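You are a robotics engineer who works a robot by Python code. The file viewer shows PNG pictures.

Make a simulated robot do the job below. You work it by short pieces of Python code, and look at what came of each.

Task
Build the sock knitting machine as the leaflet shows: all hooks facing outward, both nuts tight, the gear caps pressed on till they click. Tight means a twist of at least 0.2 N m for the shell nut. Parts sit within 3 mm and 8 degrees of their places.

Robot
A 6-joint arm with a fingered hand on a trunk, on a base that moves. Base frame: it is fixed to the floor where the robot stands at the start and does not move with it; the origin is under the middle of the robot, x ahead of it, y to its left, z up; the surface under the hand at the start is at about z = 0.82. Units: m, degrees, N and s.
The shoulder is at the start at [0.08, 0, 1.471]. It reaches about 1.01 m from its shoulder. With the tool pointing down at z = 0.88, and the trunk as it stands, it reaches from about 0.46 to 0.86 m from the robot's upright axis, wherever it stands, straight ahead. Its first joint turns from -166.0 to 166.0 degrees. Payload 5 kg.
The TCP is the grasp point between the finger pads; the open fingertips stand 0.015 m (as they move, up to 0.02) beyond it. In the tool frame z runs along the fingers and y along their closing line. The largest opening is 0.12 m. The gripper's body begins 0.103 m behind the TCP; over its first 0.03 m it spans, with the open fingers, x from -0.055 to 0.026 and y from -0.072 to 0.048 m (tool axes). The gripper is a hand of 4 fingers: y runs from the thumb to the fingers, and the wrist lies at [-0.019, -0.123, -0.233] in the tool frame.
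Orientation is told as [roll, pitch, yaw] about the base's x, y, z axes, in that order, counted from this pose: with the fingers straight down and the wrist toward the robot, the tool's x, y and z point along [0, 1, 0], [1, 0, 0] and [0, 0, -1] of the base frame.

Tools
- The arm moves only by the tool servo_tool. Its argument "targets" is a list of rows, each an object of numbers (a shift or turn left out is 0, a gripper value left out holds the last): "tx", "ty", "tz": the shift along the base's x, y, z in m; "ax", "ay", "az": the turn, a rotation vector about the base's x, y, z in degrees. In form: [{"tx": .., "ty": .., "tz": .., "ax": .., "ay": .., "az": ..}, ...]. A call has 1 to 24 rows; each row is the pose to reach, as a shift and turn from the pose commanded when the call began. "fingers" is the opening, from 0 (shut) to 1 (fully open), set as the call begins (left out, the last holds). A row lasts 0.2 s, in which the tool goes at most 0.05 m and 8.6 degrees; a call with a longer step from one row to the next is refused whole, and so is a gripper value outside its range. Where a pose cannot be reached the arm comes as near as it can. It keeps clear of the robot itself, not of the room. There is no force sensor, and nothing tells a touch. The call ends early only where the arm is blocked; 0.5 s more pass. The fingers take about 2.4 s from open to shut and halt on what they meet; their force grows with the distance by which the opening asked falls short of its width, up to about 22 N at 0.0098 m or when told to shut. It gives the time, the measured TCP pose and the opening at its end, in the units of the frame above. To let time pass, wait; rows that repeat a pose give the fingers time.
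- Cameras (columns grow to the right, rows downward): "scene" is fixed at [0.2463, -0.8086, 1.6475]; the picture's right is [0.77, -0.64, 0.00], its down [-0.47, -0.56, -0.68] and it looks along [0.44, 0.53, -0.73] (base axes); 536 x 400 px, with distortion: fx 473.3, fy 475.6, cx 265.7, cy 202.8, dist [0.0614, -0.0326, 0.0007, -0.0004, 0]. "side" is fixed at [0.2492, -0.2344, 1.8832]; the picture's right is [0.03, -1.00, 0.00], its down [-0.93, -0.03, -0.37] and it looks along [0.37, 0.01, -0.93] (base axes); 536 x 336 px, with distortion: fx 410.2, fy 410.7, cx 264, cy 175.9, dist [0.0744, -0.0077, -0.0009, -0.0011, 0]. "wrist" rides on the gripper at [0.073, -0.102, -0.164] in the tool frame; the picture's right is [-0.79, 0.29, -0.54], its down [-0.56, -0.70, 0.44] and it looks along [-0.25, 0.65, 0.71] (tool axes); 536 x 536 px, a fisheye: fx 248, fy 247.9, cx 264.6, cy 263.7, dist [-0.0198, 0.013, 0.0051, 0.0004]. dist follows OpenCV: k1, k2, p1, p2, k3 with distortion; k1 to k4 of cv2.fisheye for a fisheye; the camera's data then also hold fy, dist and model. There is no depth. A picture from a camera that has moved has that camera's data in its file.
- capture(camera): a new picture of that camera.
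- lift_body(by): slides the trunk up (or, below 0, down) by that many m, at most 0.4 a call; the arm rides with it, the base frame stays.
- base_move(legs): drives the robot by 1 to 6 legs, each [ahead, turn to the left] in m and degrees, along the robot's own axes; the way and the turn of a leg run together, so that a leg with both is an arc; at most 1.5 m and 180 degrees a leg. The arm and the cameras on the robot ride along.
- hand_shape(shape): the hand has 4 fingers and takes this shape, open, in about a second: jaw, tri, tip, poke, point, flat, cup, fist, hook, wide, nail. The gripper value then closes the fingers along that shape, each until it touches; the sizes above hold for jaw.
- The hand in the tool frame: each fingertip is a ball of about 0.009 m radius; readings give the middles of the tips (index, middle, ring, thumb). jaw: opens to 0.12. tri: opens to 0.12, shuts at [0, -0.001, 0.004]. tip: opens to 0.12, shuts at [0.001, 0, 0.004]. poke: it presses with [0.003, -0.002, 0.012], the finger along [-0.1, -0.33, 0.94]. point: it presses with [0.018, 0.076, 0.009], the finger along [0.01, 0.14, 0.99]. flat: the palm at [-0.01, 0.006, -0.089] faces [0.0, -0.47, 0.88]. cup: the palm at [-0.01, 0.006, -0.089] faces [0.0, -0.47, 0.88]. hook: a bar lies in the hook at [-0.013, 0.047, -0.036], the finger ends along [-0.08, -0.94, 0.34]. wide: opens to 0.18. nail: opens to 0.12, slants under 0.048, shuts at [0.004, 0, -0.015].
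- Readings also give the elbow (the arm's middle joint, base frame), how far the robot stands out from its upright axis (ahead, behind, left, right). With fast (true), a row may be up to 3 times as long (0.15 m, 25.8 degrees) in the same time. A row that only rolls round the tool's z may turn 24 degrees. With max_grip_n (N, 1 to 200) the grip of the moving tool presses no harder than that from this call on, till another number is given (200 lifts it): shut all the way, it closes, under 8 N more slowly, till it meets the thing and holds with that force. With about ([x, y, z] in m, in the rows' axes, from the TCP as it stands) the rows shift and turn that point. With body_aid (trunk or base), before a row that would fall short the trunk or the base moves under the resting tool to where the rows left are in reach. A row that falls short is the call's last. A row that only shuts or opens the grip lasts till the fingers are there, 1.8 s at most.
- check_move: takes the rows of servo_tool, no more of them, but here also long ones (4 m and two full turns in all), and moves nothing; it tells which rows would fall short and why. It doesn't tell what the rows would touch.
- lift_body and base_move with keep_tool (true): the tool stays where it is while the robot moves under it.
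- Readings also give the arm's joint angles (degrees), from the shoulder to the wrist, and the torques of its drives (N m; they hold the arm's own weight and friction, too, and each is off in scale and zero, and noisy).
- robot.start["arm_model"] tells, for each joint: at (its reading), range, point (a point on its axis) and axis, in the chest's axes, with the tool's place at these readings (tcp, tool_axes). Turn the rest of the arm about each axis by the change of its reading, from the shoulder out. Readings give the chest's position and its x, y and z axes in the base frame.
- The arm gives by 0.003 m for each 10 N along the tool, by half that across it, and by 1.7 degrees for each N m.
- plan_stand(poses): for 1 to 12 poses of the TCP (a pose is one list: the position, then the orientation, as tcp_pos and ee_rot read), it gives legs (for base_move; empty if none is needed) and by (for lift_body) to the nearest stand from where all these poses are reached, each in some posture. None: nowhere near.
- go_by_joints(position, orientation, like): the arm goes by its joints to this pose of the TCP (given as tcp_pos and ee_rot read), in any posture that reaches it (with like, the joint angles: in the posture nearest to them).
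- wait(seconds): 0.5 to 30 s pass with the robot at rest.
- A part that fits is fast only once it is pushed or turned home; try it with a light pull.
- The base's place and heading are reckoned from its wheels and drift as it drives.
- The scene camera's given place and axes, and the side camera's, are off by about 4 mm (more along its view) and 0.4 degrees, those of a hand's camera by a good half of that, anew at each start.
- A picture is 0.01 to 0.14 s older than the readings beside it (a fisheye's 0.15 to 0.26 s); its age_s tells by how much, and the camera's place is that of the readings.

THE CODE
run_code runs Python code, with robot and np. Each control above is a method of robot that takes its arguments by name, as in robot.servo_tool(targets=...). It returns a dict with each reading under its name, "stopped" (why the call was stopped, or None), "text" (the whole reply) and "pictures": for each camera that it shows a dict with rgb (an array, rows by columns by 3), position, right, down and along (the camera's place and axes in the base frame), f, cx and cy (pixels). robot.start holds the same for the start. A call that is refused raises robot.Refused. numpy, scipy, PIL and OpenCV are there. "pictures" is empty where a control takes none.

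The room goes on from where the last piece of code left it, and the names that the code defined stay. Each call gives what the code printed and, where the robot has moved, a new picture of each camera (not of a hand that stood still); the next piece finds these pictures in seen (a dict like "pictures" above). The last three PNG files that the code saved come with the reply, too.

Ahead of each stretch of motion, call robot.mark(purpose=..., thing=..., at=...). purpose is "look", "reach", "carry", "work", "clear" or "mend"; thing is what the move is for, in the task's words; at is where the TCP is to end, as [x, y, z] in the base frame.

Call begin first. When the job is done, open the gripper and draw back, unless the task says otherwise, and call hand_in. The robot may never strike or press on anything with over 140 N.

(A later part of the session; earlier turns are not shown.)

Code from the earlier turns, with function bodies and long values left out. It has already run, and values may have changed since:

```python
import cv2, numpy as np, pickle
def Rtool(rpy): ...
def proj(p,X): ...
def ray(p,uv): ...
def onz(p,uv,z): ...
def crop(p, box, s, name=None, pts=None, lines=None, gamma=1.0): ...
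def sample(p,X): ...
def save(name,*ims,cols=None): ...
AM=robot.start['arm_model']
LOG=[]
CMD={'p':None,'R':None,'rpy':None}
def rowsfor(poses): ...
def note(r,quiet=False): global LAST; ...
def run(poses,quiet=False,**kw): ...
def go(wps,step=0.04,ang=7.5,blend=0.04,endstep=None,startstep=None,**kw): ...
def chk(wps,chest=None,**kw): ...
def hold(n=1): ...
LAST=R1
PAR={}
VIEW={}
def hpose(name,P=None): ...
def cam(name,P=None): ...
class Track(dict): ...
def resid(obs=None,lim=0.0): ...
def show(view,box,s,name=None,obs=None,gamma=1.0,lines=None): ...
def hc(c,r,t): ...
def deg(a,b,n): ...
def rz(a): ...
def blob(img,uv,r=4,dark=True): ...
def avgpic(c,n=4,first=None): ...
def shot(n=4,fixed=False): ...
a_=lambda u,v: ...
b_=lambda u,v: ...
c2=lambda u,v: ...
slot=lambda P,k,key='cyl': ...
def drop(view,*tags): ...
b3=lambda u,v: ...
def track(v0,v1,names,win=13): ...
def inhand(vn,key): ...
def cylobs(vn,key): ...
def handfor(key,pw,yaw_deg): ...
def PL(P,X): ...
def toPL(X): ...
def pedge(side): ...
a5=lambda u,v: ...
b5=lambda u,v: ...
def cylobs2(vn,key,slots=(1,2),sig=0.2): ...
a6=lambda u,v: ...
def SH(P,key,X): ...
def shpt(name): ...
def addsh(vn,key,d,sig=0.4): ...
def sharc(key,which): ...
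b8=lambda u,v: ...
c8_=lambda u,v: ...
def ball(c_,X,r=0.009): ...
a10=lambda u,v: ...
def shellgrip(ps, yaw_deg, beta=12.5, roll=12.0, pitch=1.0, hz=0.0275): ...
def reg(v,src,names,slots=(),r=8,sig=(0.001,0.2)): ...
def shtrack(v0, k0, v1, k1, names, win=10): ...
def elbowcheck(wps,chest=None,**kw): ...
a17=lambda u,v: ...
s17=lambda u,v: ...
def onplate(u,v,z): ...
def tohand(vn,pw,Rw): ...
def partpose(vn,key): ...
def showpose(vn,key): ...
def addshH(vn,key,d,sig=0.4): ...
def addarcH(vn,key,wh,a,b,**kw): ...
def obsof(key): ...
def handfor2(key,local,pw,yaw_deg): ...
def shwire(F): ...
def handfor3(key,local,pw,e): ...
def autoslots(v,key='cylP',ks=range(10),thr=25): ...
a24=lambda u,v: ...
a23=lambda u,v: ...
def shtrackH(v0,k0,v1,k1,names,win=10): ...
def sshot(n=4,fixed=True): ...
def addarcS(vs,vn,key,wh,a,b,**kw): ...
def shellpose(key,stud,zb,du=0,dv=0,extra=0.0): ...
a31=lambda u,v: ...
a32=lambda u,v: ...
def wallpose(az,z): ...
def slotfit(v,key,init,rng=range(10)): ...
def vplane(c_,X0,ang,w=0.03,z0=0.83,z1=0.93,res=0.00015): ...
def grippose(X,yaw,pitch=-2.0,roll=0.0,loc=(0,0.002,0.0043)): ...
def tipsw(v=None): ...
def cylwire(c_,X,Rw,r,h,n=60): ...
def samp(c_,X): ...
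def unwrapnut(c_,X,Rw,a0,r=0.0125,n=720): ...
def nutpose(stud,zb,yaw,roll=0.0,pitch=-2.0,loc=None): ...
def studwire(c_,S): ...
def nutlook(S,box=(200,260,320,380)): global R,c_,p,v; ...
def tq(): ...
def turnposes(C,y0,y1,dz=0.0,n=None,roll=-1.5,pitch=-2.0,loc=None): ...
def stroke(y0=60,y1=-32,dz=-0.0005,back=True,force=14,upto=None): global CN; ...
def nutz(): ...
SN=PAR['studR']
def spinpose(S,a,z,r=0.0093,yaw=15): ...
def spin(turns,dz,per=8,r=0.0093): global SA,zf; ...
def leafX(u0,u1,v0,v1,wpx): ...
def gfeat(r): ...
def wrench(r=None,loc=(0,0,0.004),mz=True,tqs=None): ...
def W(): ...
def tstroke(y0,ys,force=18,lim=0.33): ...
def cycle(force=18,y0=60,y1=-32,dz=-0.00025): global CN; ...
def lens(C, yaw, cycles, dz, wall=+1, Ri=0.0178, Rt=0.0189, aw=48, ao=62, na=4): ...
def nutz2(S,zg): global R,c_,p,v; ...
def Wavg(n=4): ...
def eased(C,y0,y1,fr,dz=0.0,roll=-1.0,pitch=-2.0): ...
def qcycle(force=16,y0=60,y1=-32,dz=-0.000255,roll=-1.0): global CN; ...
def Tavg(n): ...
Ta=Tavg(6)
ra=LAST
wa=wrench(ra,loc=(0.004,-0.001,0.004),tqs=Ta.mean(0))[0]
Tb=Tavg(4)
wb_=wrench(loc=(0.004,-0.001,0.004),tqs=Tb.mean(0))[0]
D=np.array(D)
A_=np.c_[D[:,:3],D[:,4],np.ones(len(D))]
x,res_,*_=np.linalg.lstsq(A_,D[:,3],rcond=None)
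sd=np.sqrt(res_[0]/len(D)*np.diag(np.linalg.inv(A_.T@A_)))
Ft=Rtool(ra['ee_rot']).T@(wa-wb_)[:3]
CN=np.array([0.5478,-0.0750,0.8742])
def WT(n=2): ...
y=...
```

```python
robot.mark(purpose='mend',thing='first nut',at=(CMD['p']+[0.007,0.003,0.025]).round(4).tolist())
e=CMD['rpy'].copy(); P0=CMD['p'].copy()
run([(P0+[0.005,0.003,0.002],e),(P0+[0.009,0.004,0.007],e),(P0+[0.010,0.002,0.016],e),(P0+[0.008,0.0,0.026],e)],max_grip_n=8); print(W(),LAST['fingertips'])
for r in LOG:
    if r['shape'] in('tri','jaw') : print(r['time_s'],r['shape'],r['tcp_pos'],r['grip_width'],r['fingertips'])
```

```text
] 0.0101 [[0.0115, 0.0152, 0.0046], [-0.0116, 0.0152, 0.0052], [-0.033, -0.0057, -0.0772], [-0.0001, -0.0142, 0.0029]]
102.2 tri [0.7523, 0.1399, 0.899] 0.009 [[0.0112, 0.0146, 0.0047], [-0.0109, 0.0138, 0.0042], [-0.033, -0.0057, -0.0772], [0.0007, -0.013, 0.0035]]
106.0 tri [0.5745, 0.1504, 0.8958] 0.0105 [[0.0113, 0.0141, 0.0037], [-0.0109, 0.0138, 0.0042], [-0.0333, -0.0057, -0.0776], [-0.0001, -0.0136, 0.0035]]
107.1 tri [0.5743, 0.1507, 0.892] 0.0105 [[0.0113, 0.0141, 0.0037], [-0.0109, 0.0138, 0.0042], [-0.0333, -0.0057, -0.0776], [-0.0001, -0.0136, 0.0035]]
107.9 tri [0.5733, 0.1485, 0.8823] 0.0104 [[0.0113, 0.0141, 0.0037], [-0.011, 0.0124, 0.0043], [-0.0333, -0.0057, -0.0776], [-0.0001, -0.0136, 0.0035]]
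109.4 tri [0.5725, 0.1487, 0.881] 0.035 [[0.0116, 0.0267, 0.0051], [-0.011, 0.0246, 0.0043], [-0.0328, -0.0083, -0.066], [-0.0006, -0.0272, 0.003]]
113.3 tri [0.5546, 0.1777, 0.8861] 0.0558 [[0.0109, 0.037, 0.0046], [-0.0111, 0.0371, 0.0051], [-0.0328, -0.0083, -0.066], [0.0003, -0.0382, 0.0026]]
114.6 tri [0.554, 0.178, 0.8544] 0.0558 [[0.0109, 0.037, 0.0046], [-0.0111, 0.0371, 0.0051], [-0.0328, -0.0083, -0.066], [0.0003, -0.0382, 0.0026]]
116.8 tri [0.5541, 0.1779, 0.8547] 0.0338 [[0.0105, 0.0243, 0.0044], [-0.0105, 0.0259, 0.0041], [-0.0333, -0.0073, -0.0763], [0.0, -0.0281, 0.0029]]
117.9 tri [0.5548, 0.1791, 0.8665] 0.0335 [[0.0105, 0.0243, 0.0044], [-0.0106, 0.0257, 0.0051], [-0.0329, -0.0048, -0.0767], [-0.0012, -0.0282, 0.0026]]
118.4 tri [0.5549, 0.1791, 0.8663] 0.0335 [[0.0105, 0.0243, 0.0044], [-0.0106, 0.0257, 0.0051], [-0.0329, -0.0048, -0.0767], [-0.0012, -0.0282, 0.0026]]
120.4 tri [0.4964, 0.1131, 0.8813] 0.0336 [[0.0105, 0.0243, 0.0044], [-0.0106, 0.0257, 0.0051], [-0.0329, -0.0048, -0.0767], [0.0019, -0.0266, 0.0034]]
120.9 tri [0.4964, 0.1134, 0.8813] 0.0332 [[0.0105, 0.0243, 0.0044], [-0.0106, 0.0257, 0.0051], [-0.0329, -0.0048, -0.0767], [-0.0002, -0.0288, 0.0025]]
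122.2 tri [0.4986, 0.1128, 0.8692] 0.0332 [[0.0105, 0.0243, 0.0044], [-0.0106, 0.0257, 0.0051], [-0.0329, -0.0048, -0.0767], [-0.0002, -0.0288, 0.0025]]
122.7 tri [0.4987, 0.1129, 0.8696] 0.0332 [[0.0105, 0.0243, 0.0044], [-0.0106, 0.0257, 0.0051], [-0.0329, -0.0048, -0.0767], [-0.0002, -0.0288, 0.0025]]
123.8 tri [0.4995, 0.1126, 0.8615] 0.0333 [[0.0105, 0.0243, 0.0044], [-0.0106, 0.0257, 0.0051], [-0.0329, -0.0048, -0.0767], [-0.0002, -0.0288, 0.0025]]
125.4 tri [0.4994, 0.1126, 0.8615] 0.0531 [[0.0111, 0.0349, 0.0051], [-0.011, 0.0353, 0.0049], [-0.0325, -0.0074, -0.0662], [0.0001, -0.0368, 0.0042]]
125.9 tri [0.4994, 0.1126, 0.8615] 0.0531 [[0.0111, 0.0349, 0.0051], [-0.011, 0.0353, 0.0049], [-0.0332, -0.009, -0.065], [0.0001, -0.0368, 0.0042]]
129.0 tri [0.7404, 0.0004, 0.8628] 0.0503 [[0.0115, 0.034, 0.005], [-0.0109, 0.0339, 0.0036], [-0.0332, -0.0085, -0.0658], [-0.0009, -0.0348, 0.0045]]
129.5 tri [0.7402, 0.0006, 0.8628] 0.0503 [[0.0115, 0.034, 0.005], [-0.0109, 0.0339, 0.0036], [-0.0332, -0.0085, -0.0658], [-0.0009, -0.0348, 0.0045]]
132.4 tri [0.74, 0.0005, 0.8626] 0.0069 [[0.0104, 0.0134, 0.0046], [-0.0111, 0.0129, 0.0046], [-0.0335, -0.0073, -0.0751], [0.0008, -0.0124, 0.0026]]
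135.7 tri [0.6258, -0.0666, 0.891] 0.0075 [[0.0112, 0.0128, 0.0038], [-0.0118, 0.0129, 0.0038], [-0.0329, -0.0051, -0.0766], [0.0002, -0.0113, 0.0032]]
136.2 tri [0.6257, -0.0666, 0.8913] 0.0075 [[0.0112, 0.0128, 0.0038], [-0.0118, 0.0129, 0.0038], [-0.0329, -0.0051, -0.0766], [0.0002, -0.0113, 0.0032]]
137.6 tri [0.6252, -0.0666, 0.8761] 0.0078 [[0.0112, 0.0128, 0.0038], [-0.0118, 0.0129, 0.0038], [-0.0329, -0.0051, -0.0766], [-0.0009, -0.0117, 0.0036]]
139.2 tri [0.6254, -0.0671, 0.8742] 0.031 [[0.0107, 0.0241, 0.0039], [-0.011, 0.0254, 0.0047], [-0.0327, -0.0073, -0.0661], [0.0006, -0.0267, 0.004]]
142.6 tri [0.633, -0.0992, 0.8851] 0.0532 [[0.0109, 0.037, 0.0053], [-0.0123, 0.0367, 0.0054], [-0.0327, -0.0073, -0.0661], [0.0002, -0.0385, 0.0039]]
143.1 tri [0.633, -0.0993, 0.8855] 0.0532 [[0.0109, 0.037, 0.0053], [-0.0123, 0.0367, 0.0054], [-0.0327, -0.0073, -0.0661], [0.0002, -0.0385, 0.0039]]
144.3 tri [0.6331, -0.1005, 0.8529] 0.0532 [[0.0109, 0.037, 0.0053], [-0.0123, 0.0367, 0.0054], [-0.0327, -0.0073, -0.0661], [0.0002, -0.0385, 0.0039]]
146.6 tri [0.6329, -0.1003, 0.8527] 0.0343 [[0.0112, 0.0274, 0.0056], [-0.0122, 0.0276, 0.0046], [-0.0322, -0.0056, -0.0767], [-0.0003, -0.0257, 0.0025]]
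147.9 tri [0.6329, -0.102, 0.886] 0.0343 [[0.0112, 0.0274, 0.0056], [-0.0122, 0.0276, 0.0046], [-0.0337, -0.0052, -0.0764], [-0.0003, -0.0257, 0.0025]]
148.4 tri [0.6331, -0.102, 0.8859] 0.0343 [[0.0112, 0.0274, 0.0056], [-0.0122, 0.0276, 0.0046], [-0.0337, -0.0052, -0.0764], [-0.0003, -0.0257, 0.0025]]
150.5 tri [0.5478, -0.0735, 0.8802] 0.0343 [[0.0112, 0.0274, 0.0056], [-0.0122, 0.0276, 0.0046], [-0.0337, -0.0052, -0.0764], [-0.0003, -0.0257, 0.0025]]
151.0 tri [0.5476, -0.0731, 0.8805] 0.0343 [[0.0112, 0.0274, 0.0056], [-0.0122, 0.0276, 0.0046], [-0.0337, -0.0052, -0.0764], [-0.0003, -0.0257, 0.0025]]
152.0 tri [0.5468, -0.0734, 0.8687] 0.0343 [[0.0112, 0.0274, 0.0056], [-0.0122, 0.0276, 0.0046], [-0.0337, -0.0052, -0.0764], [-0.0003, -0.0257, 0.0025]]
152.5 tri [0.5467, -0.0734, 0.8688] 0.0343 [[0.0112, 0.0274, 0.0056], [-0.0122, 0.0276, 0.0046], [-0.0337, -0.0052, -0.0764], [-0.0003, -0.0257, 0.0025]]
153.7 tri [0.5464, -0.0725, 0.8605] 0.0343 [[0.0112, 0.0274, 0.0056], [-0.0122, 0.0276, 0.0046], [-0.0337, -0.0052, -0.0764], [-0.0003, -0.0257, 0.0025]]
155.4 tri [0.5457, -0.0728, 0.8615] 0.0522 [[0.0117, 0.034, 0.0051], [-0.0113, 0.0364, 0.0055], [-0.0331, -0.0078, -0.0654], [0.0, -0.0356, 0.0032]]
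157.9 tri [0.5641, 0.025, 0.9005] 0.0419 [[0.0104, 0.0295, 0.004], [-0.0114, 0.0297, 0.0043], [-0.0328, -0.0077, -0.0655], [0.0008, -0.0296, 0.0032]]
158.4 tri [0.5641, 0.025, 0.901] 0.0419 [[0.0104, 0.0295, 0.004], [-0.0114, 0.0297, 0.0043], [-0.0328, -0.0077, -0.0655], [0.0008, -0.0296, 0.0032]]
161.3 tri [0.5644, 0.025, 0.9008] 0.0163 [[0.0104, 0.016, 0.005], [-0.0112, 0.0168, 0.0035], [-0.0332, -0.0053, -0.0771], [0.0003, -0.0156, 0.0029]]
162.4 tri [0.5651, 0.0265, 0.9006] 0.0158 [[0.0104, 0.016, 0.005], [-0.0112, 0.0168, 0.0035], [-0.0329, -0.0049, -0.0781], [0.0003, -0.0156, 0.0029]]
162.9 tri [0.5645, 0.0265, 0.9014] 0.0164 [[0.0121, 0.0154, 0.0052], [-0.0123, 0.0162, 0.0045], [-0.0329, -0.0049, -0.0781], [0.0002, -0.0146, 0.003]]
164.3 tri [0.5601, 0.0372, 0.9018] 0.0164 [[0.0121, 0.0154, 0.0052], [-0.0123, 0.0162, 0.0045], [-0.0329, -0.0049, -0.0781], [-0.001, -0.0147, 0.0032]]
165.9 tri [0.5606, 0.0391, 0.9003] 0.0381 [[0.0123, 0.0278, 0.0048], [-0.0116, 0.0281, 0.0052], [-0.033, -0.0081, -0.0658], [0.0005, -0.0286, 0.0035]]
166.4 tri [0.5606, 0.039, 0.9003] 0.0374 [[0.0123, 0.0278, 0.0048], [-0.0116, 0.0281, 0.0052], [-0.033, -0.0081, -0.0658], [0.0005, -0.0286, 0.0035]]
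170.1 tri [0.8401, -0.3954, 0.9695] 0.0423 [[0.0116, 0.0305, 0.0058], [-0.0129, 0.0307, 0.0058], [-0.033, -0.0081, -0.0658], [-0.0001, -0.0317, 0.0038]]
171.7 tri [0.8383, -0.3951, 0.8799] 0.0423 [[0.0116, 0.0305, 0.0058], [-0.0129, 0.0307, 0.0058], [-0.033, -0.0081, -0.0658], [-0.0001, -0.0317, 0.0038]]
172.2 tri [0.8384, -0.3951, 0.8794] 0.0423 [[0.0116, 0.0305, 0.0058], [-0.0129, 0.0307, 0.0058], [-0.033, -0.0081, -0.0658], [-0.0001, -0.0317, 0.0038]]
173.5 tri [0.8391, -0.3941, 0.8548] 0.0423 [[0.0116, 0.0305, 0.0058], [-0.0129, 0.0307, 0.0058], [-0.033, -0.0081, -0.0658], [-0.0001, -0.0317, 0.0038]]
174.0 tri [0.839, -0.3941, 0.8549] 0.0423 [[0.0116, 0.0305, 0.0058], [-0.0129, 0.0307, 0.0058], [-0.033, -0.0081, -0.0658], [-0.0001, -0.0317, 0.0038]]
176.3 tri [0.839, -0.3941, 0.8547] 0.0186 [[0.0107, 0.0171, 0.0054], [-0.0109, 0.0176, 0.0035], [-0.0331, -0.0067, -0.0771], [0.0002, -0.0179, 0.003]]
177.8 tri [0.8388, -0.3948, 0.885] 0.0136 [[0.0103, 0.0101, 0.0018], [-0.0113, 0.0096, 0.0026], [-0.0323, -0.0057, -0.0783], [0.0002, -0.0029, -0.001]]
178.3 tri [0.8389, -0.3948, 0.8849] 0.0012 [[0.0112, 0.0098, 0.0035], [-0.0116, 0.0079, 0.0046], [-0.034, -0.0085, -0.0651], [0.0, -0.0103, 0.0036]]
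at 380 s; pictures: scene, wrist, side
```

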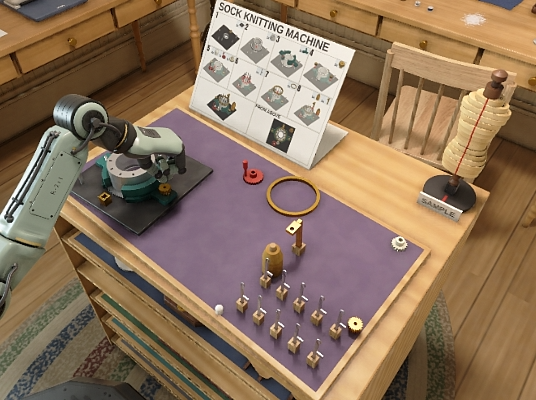

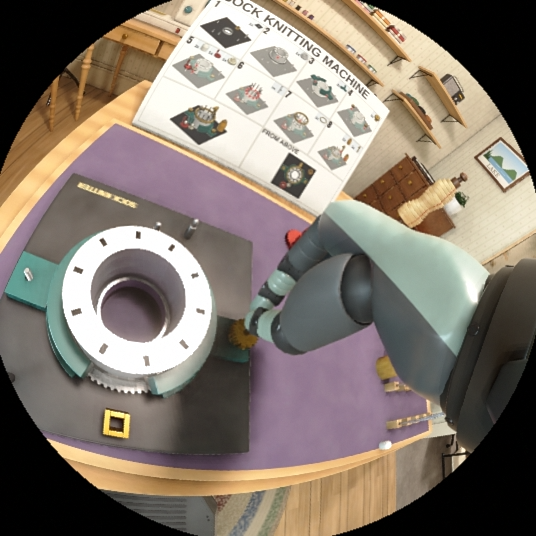

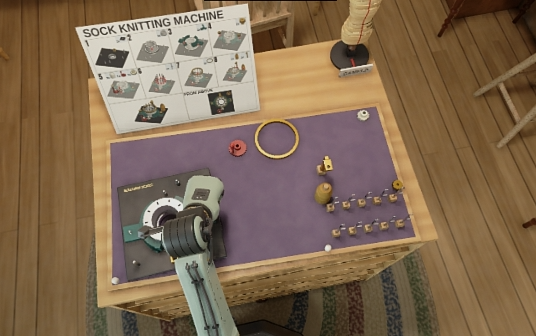

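```python
v=sshot()
def shift(v0,v1,X,win=7):
    a=cam(v0); b=cam(v1); u=np.round(proj(a,X)).astype(int); A_=a['rgb'][u[1]-win:u[1]+win+1,u[0]-win:u[0]+win+1].astype(np.float32).mean(2); B_=b['rgb'][u[1]-win:u[1]+win+1,u[0]-win:u[0]+win+1].astype(np.float32).mean(2)
    M=np.eye(2,3,dtype=np.float32)
    try: cc,M=cv2.findTransformECC(A_,B_,M,cv2.MOTION_TRANSLATION,(3,100,1e-6),None,3)
    except Exception: return None
    return round(cc,3),((onz(b,u+M[:,2],X[2])-onz(a,u*1.0,X[2]))[:2]*1e3).round(2)
for k in ('sock','bpin','studL','pin2','pNL','pFL'): print(k,shift('d43','d'+v[1:],PAR[k]),shift('s49','s'+v[1:],PAR[k]))
d_=cam('d'+v[1:]); s_=cam('s'+v[1:])
save('a.png',crop(d_,(315,160,425,250),8),crop(s_,(215,265,385,385),6))
print(PAR['nutB'])
```

```text
w61 hand-tcp mm [-0.2 -0.1 -0.7] rot [-1.03 -1.81 -4.15] [-1.  -1.8 -4.2]
sock None (0.964, array([-0.47,  0.02]))
bpin (0.919, array([-0.42,  0.59])) (0.925, array([  2.13, -28.36]))
studL (0.946, array([-0.01, -0.35])) None
pin2 (0.655, array([-1.4 , -2.63])) (0.88, array([ 7.27, 14.81]))
pNL (0.995, array([-0.08, -0.07])) None
pFL (0.916, array([-0.4 , -0.65])) None
[ 0.6463 -0.5763  0.8532]
at 381 s; pictures: scene, wrist, side
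```

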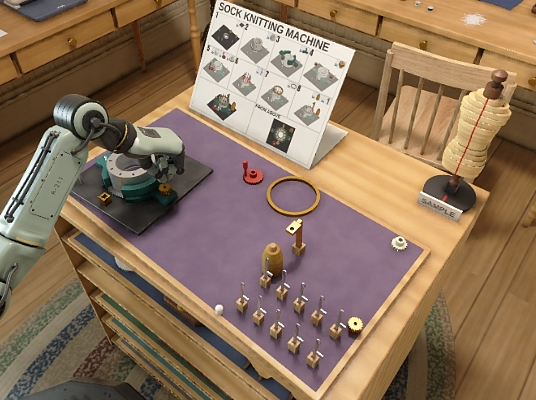

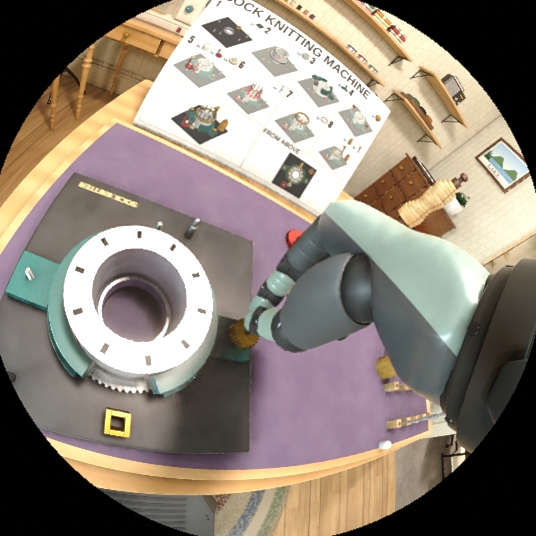

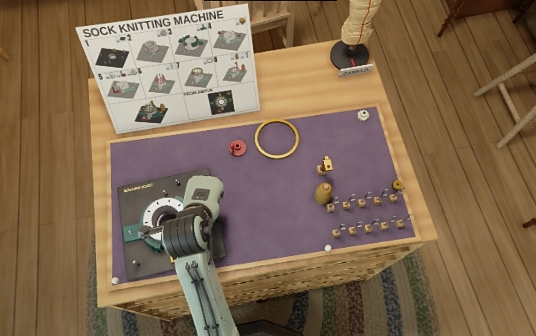

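```python
bS=(395,225,445,275); bS2=(295,365,345,400); bD=(360,95,395,130); bD2=(400,220,435,255)
save('a.png',crop(s_,bS,12),crop(s_,bS2,12),crop(d_,bD,17),crop(d_,bD2,17),cols=2)
ws=[k for k in VIEW if VIEW[k]['kind']=='W' and np.hypot(*(proj(cam(k),PAR['nutB'])-267))<255]
ws=sorted(ws,key=lambda k:np.linalg.norm(cam(k)['position']-PAR['nutB']))[:6]; print(ws)
ims=[]
for k in ws:
    c=cam(k); u=proj(c,PAR['nutB']).astype(int); x0=int(np.clip(u[0]-30,0,476)); y0=int(np.clip(u[1]-30,0,476)); ims.append(crop(c,(x0,y0,x0+60,y0+60),8)); print(k,x0,y0,c['position'])
save('b.png',*ims,cols=3)
```

```text
['w3', 'w4', 'w2', 'w47', 'w49', 'w50']
w3 308 382 [ 0.663  -0.3624  1.0391]
w4 289 383 [ 0.664  -0.3627  1.0692]
w2 250 385 [ 0.6699 -0.3661  1.141 ]
w47 409 403 [ 0.4246 -0.0266  1.0393]
w49 409 402 [ 0.4248 -0.0256  1.0376]
w50 409 403 [ 0.4231 -0.0257  1.0377]
at 381 s; pictures: a.png, b.png
```

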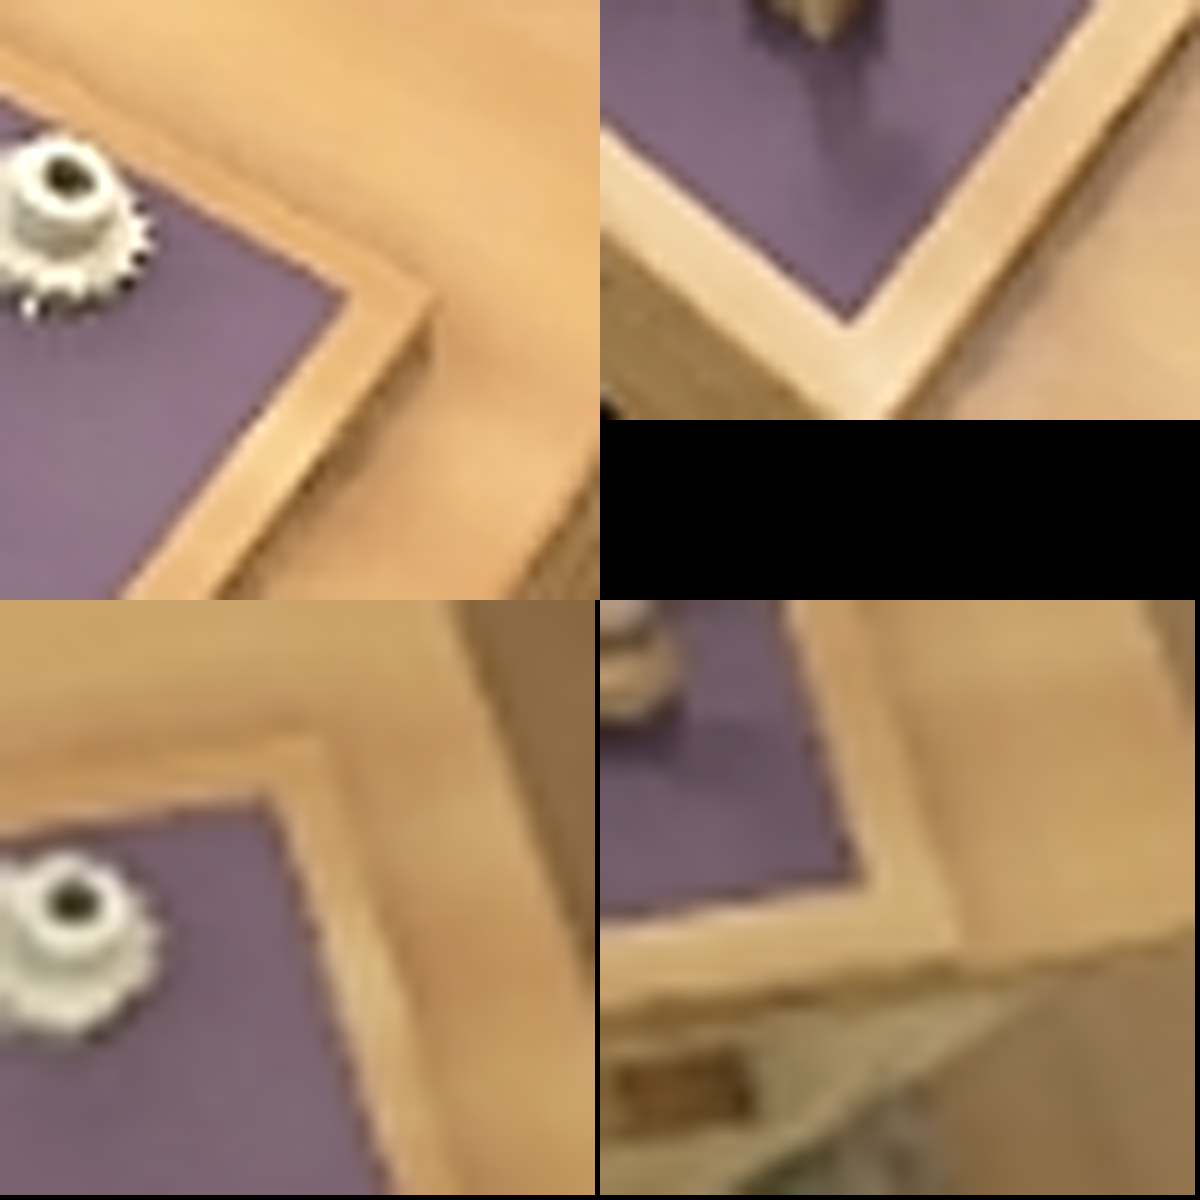

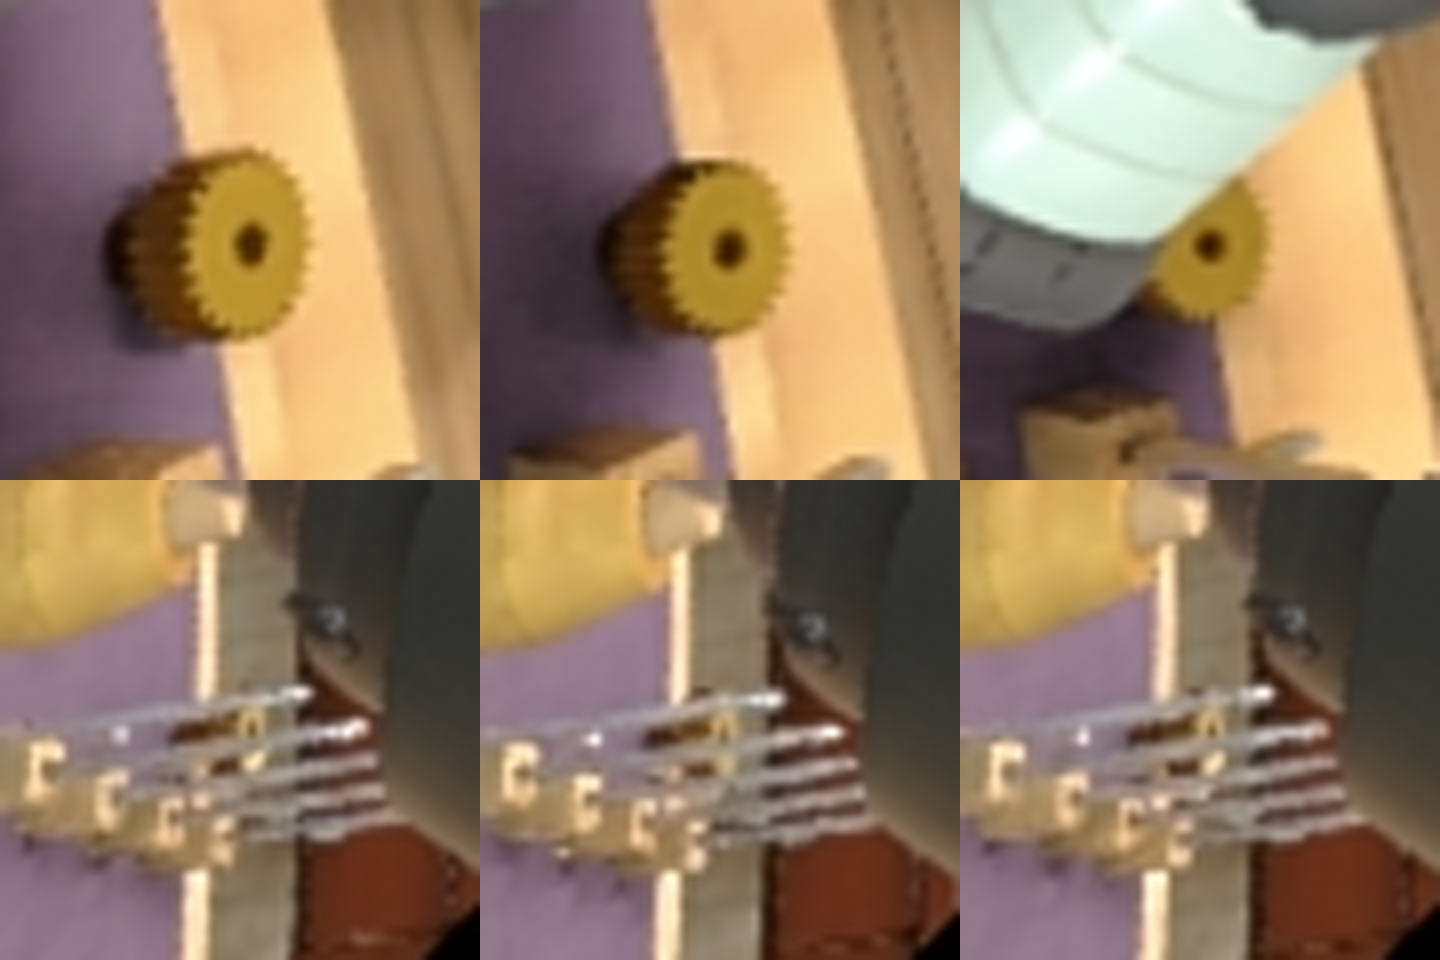

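```python
GB=grippose([0.6463,-0.5763,0.8482],52,loc=(0.001,-0.0005,0.004))
wps=[(CMD['p']+[0.01,-0.04,0.07],[0,-2,0]),(GB[0]+[-0.01,0.05,0.125],[0,-2,48]),(GB[0]+[0,0,0.085],GB[1]),(GB[0]+[0,0,0.03],GB[1])]
ok=chk(wps+[GB]); elbowcheck(wps+[GB])
print(robot.check_move(targets=rowsfor(wps+[GB]))['text'])
```

```text
rows 18 max ik err 0.0 qmin [  -6.   -1.    0.   24.  -14. -109. -104.] qmax [ 59.  55.   0. 133.  42. -87.  17.] max dq 14.0
elbow closest [ 0.2782 -0.3139  1.0294] beyond edge -0.151
every row is in reach
fingertips at the last pose, as now bent (base frame): [[0.65, -0.569, 0.847], [0.652, -0.589, 0.92], [0.667, -0.605, 0.928], [0.642, -0.581, 0.849]]
at 381 s; pictures: scene, wrist, side
```

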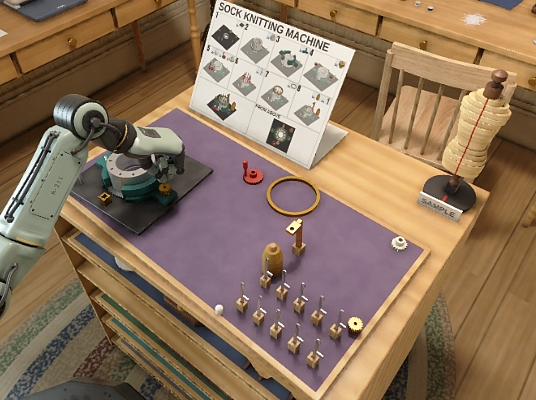

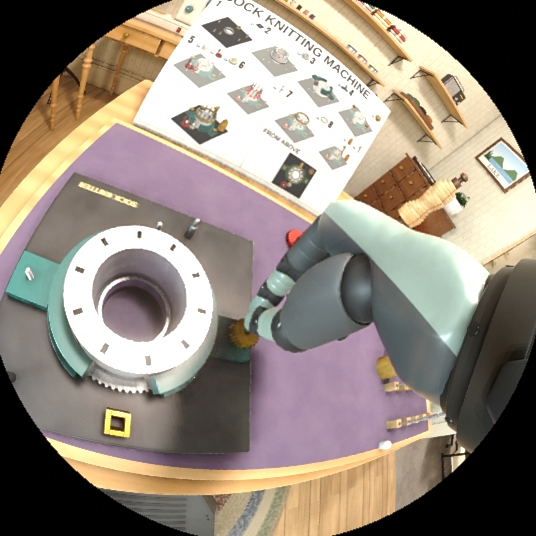

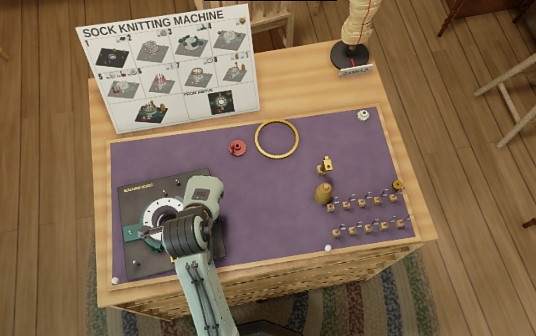

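```python
GB=grippose([0.6463,-0.5763,0.8482],49,loc=(0.001,-0.0005,0.004))
wps=[(CMD['p']+[0.01,-0.04,0.07],[0,-2,0]),(GB[0]+[0.003,0.03,0.125],[0,-2,46]),(GB[0]+[0.002,-0.001,0.085],GB[1]),(GB[0]+[0,0,0.025],GB[1])]
robot.mark(purpose='reach',thing='second nut',at=GB[0].round(4).tolist())
go(wps,blend=[0.04,0.03,0.02],endstep=0.006,fingers=0.34,max_grip_n=14)
v=sshot(); c_=cam(v); p,R=hpose(v)
uv=blob(c_['rgb'],proj(c_,PAR['nutB']),5); X=onz(c_,uv,0.8534); print(X,R.T@(X-p),(p-CMD['p'])*1e3); print(tipsw(v))
save('a.png',crop(c_,(0,130,400,536),3,pts=uv))
```

```text
t 385.1 stop None tcp [0.6466, -0.5771, 0.8761] [0.1, -2.1, 48.9] err mm [-0.7 -0.4 -1.1] w 0.0406 q [59.7, 50.1, 0.0, 38.2, 38.9, -92.3, -95.7] tq [0.06, 31.39, -0.31, 9.61, 1.1, -0.24, 0.12] chest z 1.3858
  TEXT: ["joints allow a turn about the tool's z of: [200.0, -10.0]"]
w62 hand-tcp mm [-0.3  0.6  0.8] rot [-0.12 -1.95 48.92] [ 0.1 -2.1 48.9]
[ 0.6465 -0.5762  0.8534] [ 0.0013 -0.0008  0.0224] [ 0.1413 -0.2977 -1.3506]
[[ 0.6664 -0.554   0.8719]
 [ 0.6515 -0.5889  0.9316]
 [ 0.6667 -0.6064  0.9411]
 [ 0.6267 -0.5994  0.8713]]
at 386 s; pictures: scene, wrist, side, a.png
```

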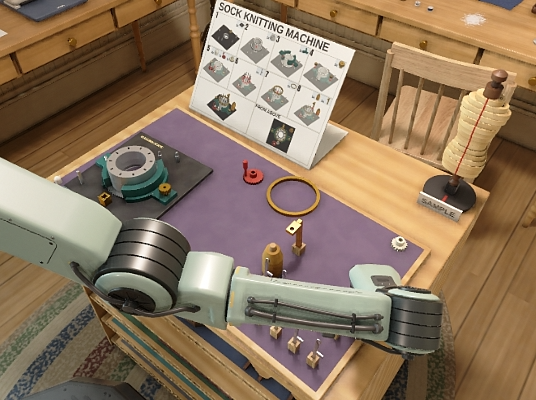

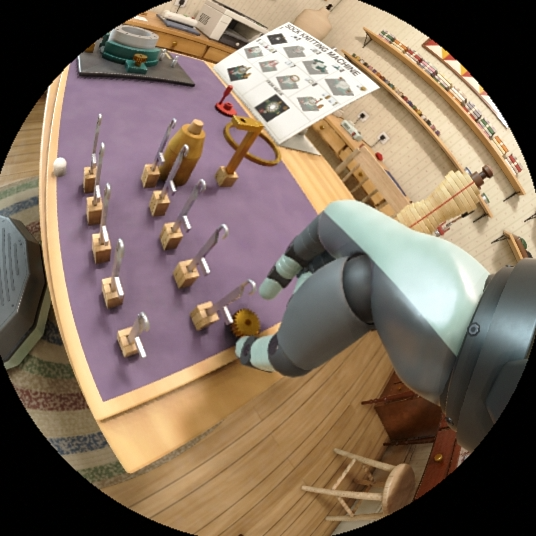

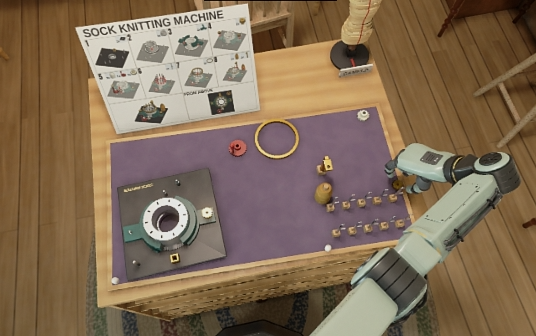

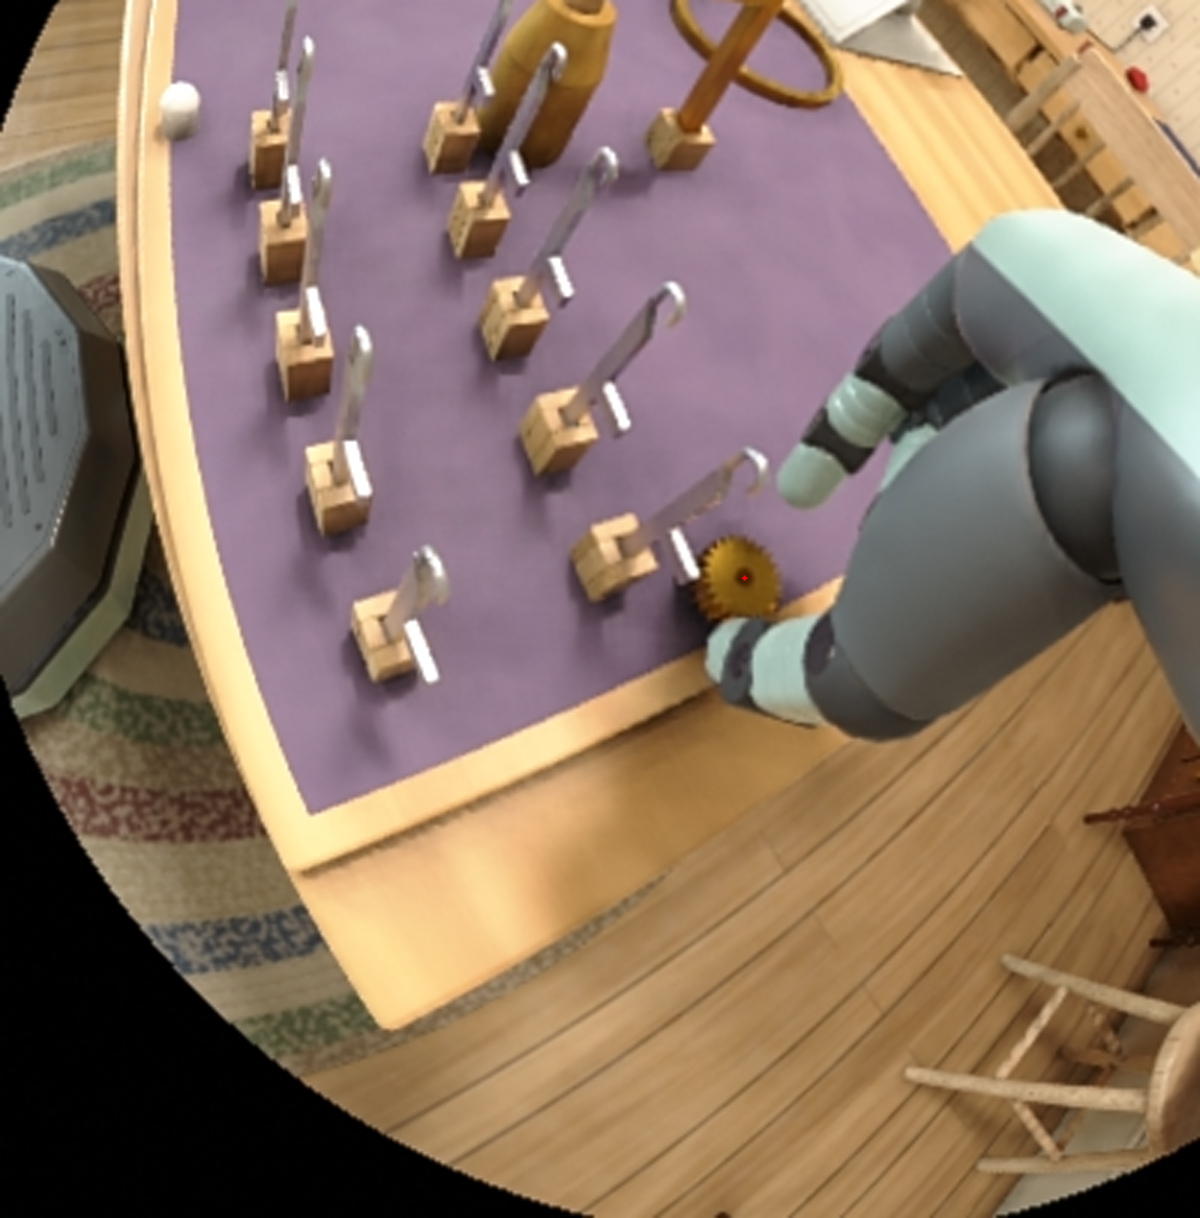

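```python
Pg=GB[0]+[0.0001,0.0004,0.0011]
go([(Pg,GB[1])],step=0.01,endstep=0.003); print(W())
vb=sshot()
run(hold(1),fingers=0.0,max_grip_n=14); print(LAST['fingertips'],W())
A2=nutpose(PAR['studL'],0.8686+0.009,58,roll=0)
robot.mark(purpose='carry',thing='second nut',at=A2[0].round(4).tolist())
go([(Pg+[0.001,-0.001,0.03],GB[1]),(Pg+[0.002,0.0,0.10],GB[1])],step=0.025,endstep=0.02,startstep=0.005)
v=sshot(); c_=cam(v); p,R=hpose(v); print(LAST['fingertips'],LAST['grip_width'])
save('a.png',crop(cam(vb),(235,292,289,346),14,gamma=0.6),crop(c_,(235,292,289,346),14,gamma=0.6))
```

```text
t 386.9 stop None tcp [0.6474, -0.5768, 0.853] [0.1, -2.1, 48.9] err mm [ 0.  -0.5 -0.3] w 0.0406 q [59.7, 51.6, 0.0, 31.0, 38.9, -87.9, -99.2] tq [0.2, 31.78, -0.23, 9.29, 1.12, -0.38, 0.1] chest z 1.3858
  TEXT: ["joints allow a turn about the tool's z of: [190.0, 0.0]"]
[-0.36  0.18  0.07 -0.03]
w63 hand-tcp mm [-0.9 -1.2  0.5] rot [-0.17 -2.02 48.91] [ 0.1 -2.1 48.9]
t 389.1 stop None tcp [0.6473, -0.5771, 0.853] [0.1, -2.1, 48.9] err mm [-0.1 -0.8 -0.3] w 0.0207 q [59.7, 51.6, 0.0, 31.0, 38.9, -87.9, -99.2] tq [0.09, 33.0, -0.33, 9.37, 1.15, -0.37, 0.09] chest z 1.3858
  TEXT: ["joints allow a turn about the tool's z of: [190.0, 0.0]"]
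[[0.0011, 0.0181, 0.0044], [-0.0112, -0.0036, -0.0625], [-0.0334, -0.0077, -0.0726], [0.0, -0.02, 0.0033]] [-0.35 -0.07  0.81 -0.  ]
t 390.8 stop None tcp [0.6481, -0.5772, 0.9521] [0.0, -2.1, 48.9] err mm [-1.3 -0.9 -1.2] w 0.0203 q [59.6, 49.7, 0.0, 51.8, 39.9, -102.4, -87.1] tq [0.48, 33.1, -0.08, 9.47, 1.19, 0.03, 0.04] chest z 1.3858
  TEXT: ["joints allow a turn about the tool's z of: [210.0, -20.0]"]
w64 hand-tcp mm [ 0.7 -0.6  1.5] rot [-0.12 -2.   48.91] [ 0.1 -2.1 48.9]
[[0.0011, 0.0181, 0.0044], [-0.0109, -0.0017, -0.0703], [-0.0339, -0.0047, -0.0781], [0.0, -0.02, 0.0033]] 0.0203
at 391 s; pictures: scene, wrist, side, a.png
```

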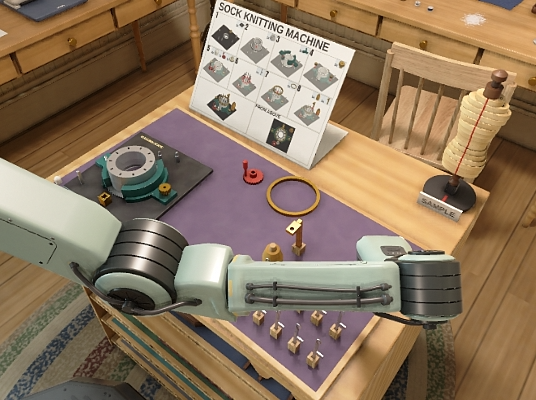

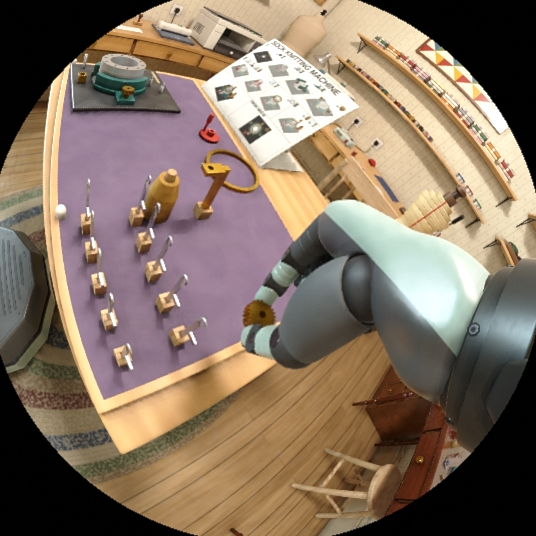

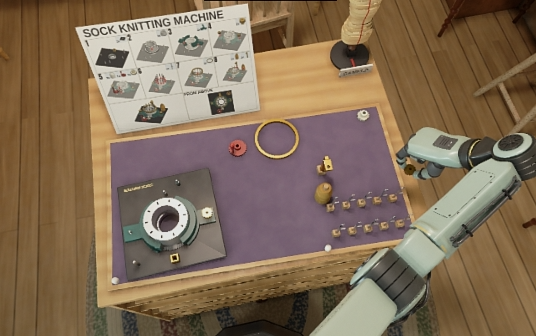

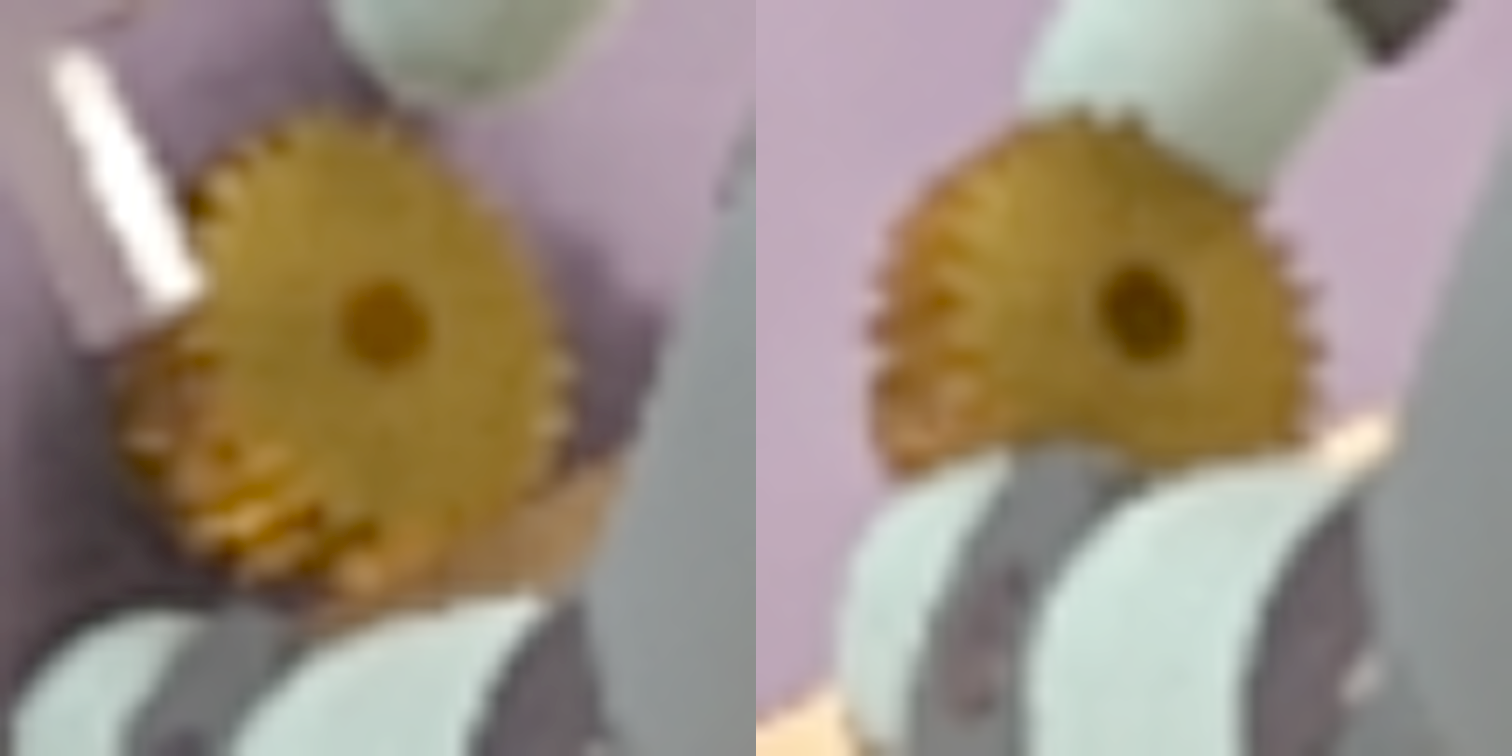

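```python
uv=blob(c_['rgb'],(262.2,314),5); d=R.T@ray(c_,uv); o_=R.T@(c_['position']-p)
for z in (-0.002,-0.001,0): print(o_+d*(z-o_[2])/d[2])
def toolplane(vs,vw,x,res=0.0003):
    p,R=hpose(vw); y=np.arange(-0.09,0.10,res); z=np.arange(-0.14,0.03,res); Y,Z=np.meshgrid(y,z)
    im=sample(cam(vs),p+np.stack([x+0*Y,Y,Z],-1)@R.T).copy(); im=(255*(im/255.)**0.7).astype(np.uint8)
    for yy in np.arange(-0.08,0.09,0.02):
        for zz in np.arange(-0.12,0.03,0.02): cv2.circle(im,(int((yy+0.09)/res),int((zz+0.14)/res)),2,(255,0,0) if abs(yy)<1e-6 or abs(zz)<1e-6 else (0,255,0),-1)
    return im
save('a.png',toolplane('s42','w42',-0.012),toolplane('s42','w42',-0.034),toolplane('s49','w49',-0.012),toolplane('s49','w49',-0.034),toolplane('d62','w62',0.0),toolplane('s59','w59',-0.034),cols=3)
```

```text
[ 0.0016 -0.0005 -0.002 ]
[ 0.0011  0.0001 -0.001 ]
[0.0007 0.0007 0.    ]
at 391 s; pictures: a.png
```

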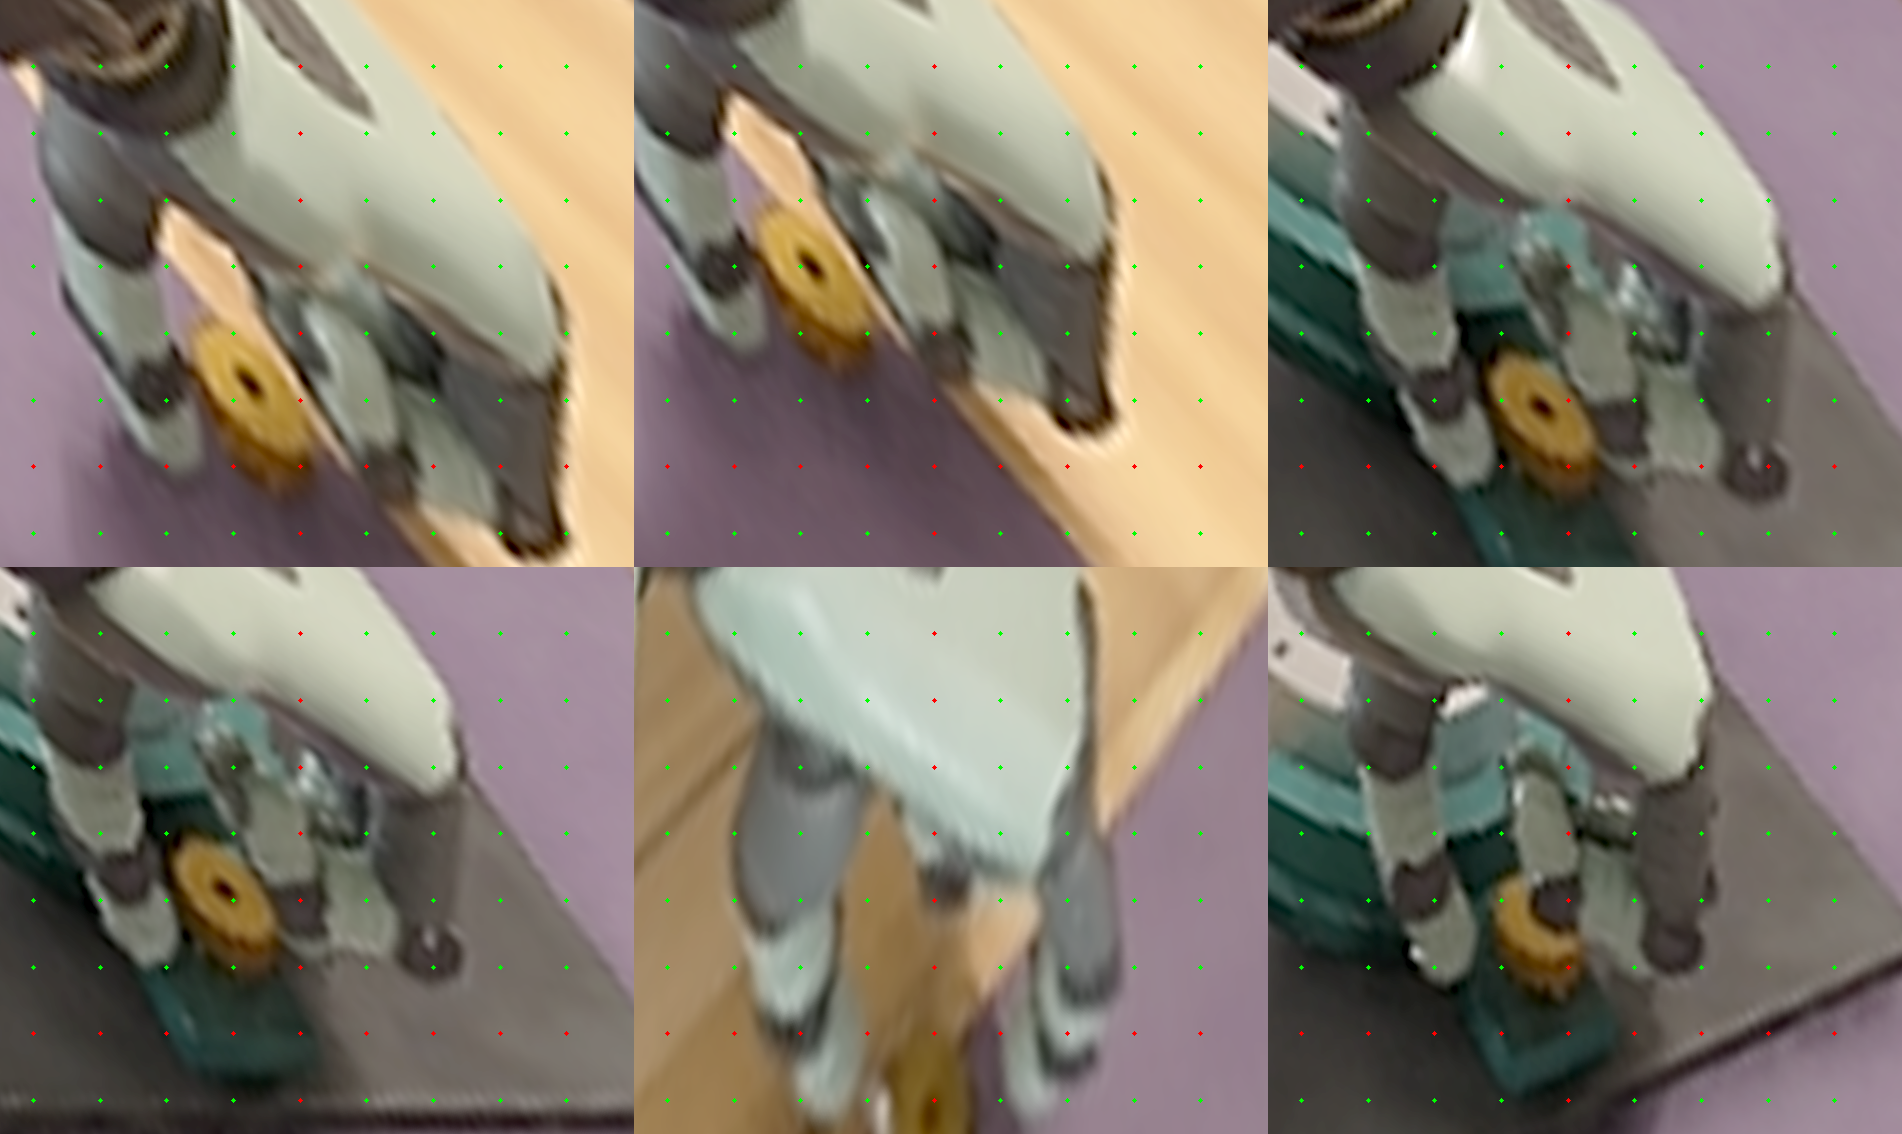

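```python
def tp2tool(u,v_,x,res=0.0003): return np.array([x,-0.09+u*res,-0.14+v_*res])
obs=[('s42','w42',tp2tool(1083-634,412,-0.034)),('s49','w49',tp2tool(433,948-567,-0.034)),('s59','w59',tp2tool(1673-1268,945-567,-0.034))]
A_=np.zeros((3,3)); b_v=np.zeros(3)
for vs,vw,Xt in obs:
    pp,RR=hpose(vw); o=RR.T@(cam(vs)['position']-pp); d=Xt-o; d/=np.linalg.norm(d); M=np.eye(3)-np.outer(d,d); A_+=M; b_v+=M@o
    print(d,[ (o+d*(x-o[0])/d[0]).round(4) for x in (-0.043,)])
print(np.linalg.solve(A_,b_v))
```

```text
[0.438  0.5069 0.7425] [array([-0.043 ,  0.0343, -0.0317])]
[0.5777 0.4482 0.6822] [array([-0.043 ,  0.0329, -0.0363])]
[0.6955 0.1937 0.6919] [array([-0.043 ,  0.029 , -0.0356])]
[-0.0495  0.0273 -0.0429]
at 391 s; pictures: none, as the robot has not moved
```

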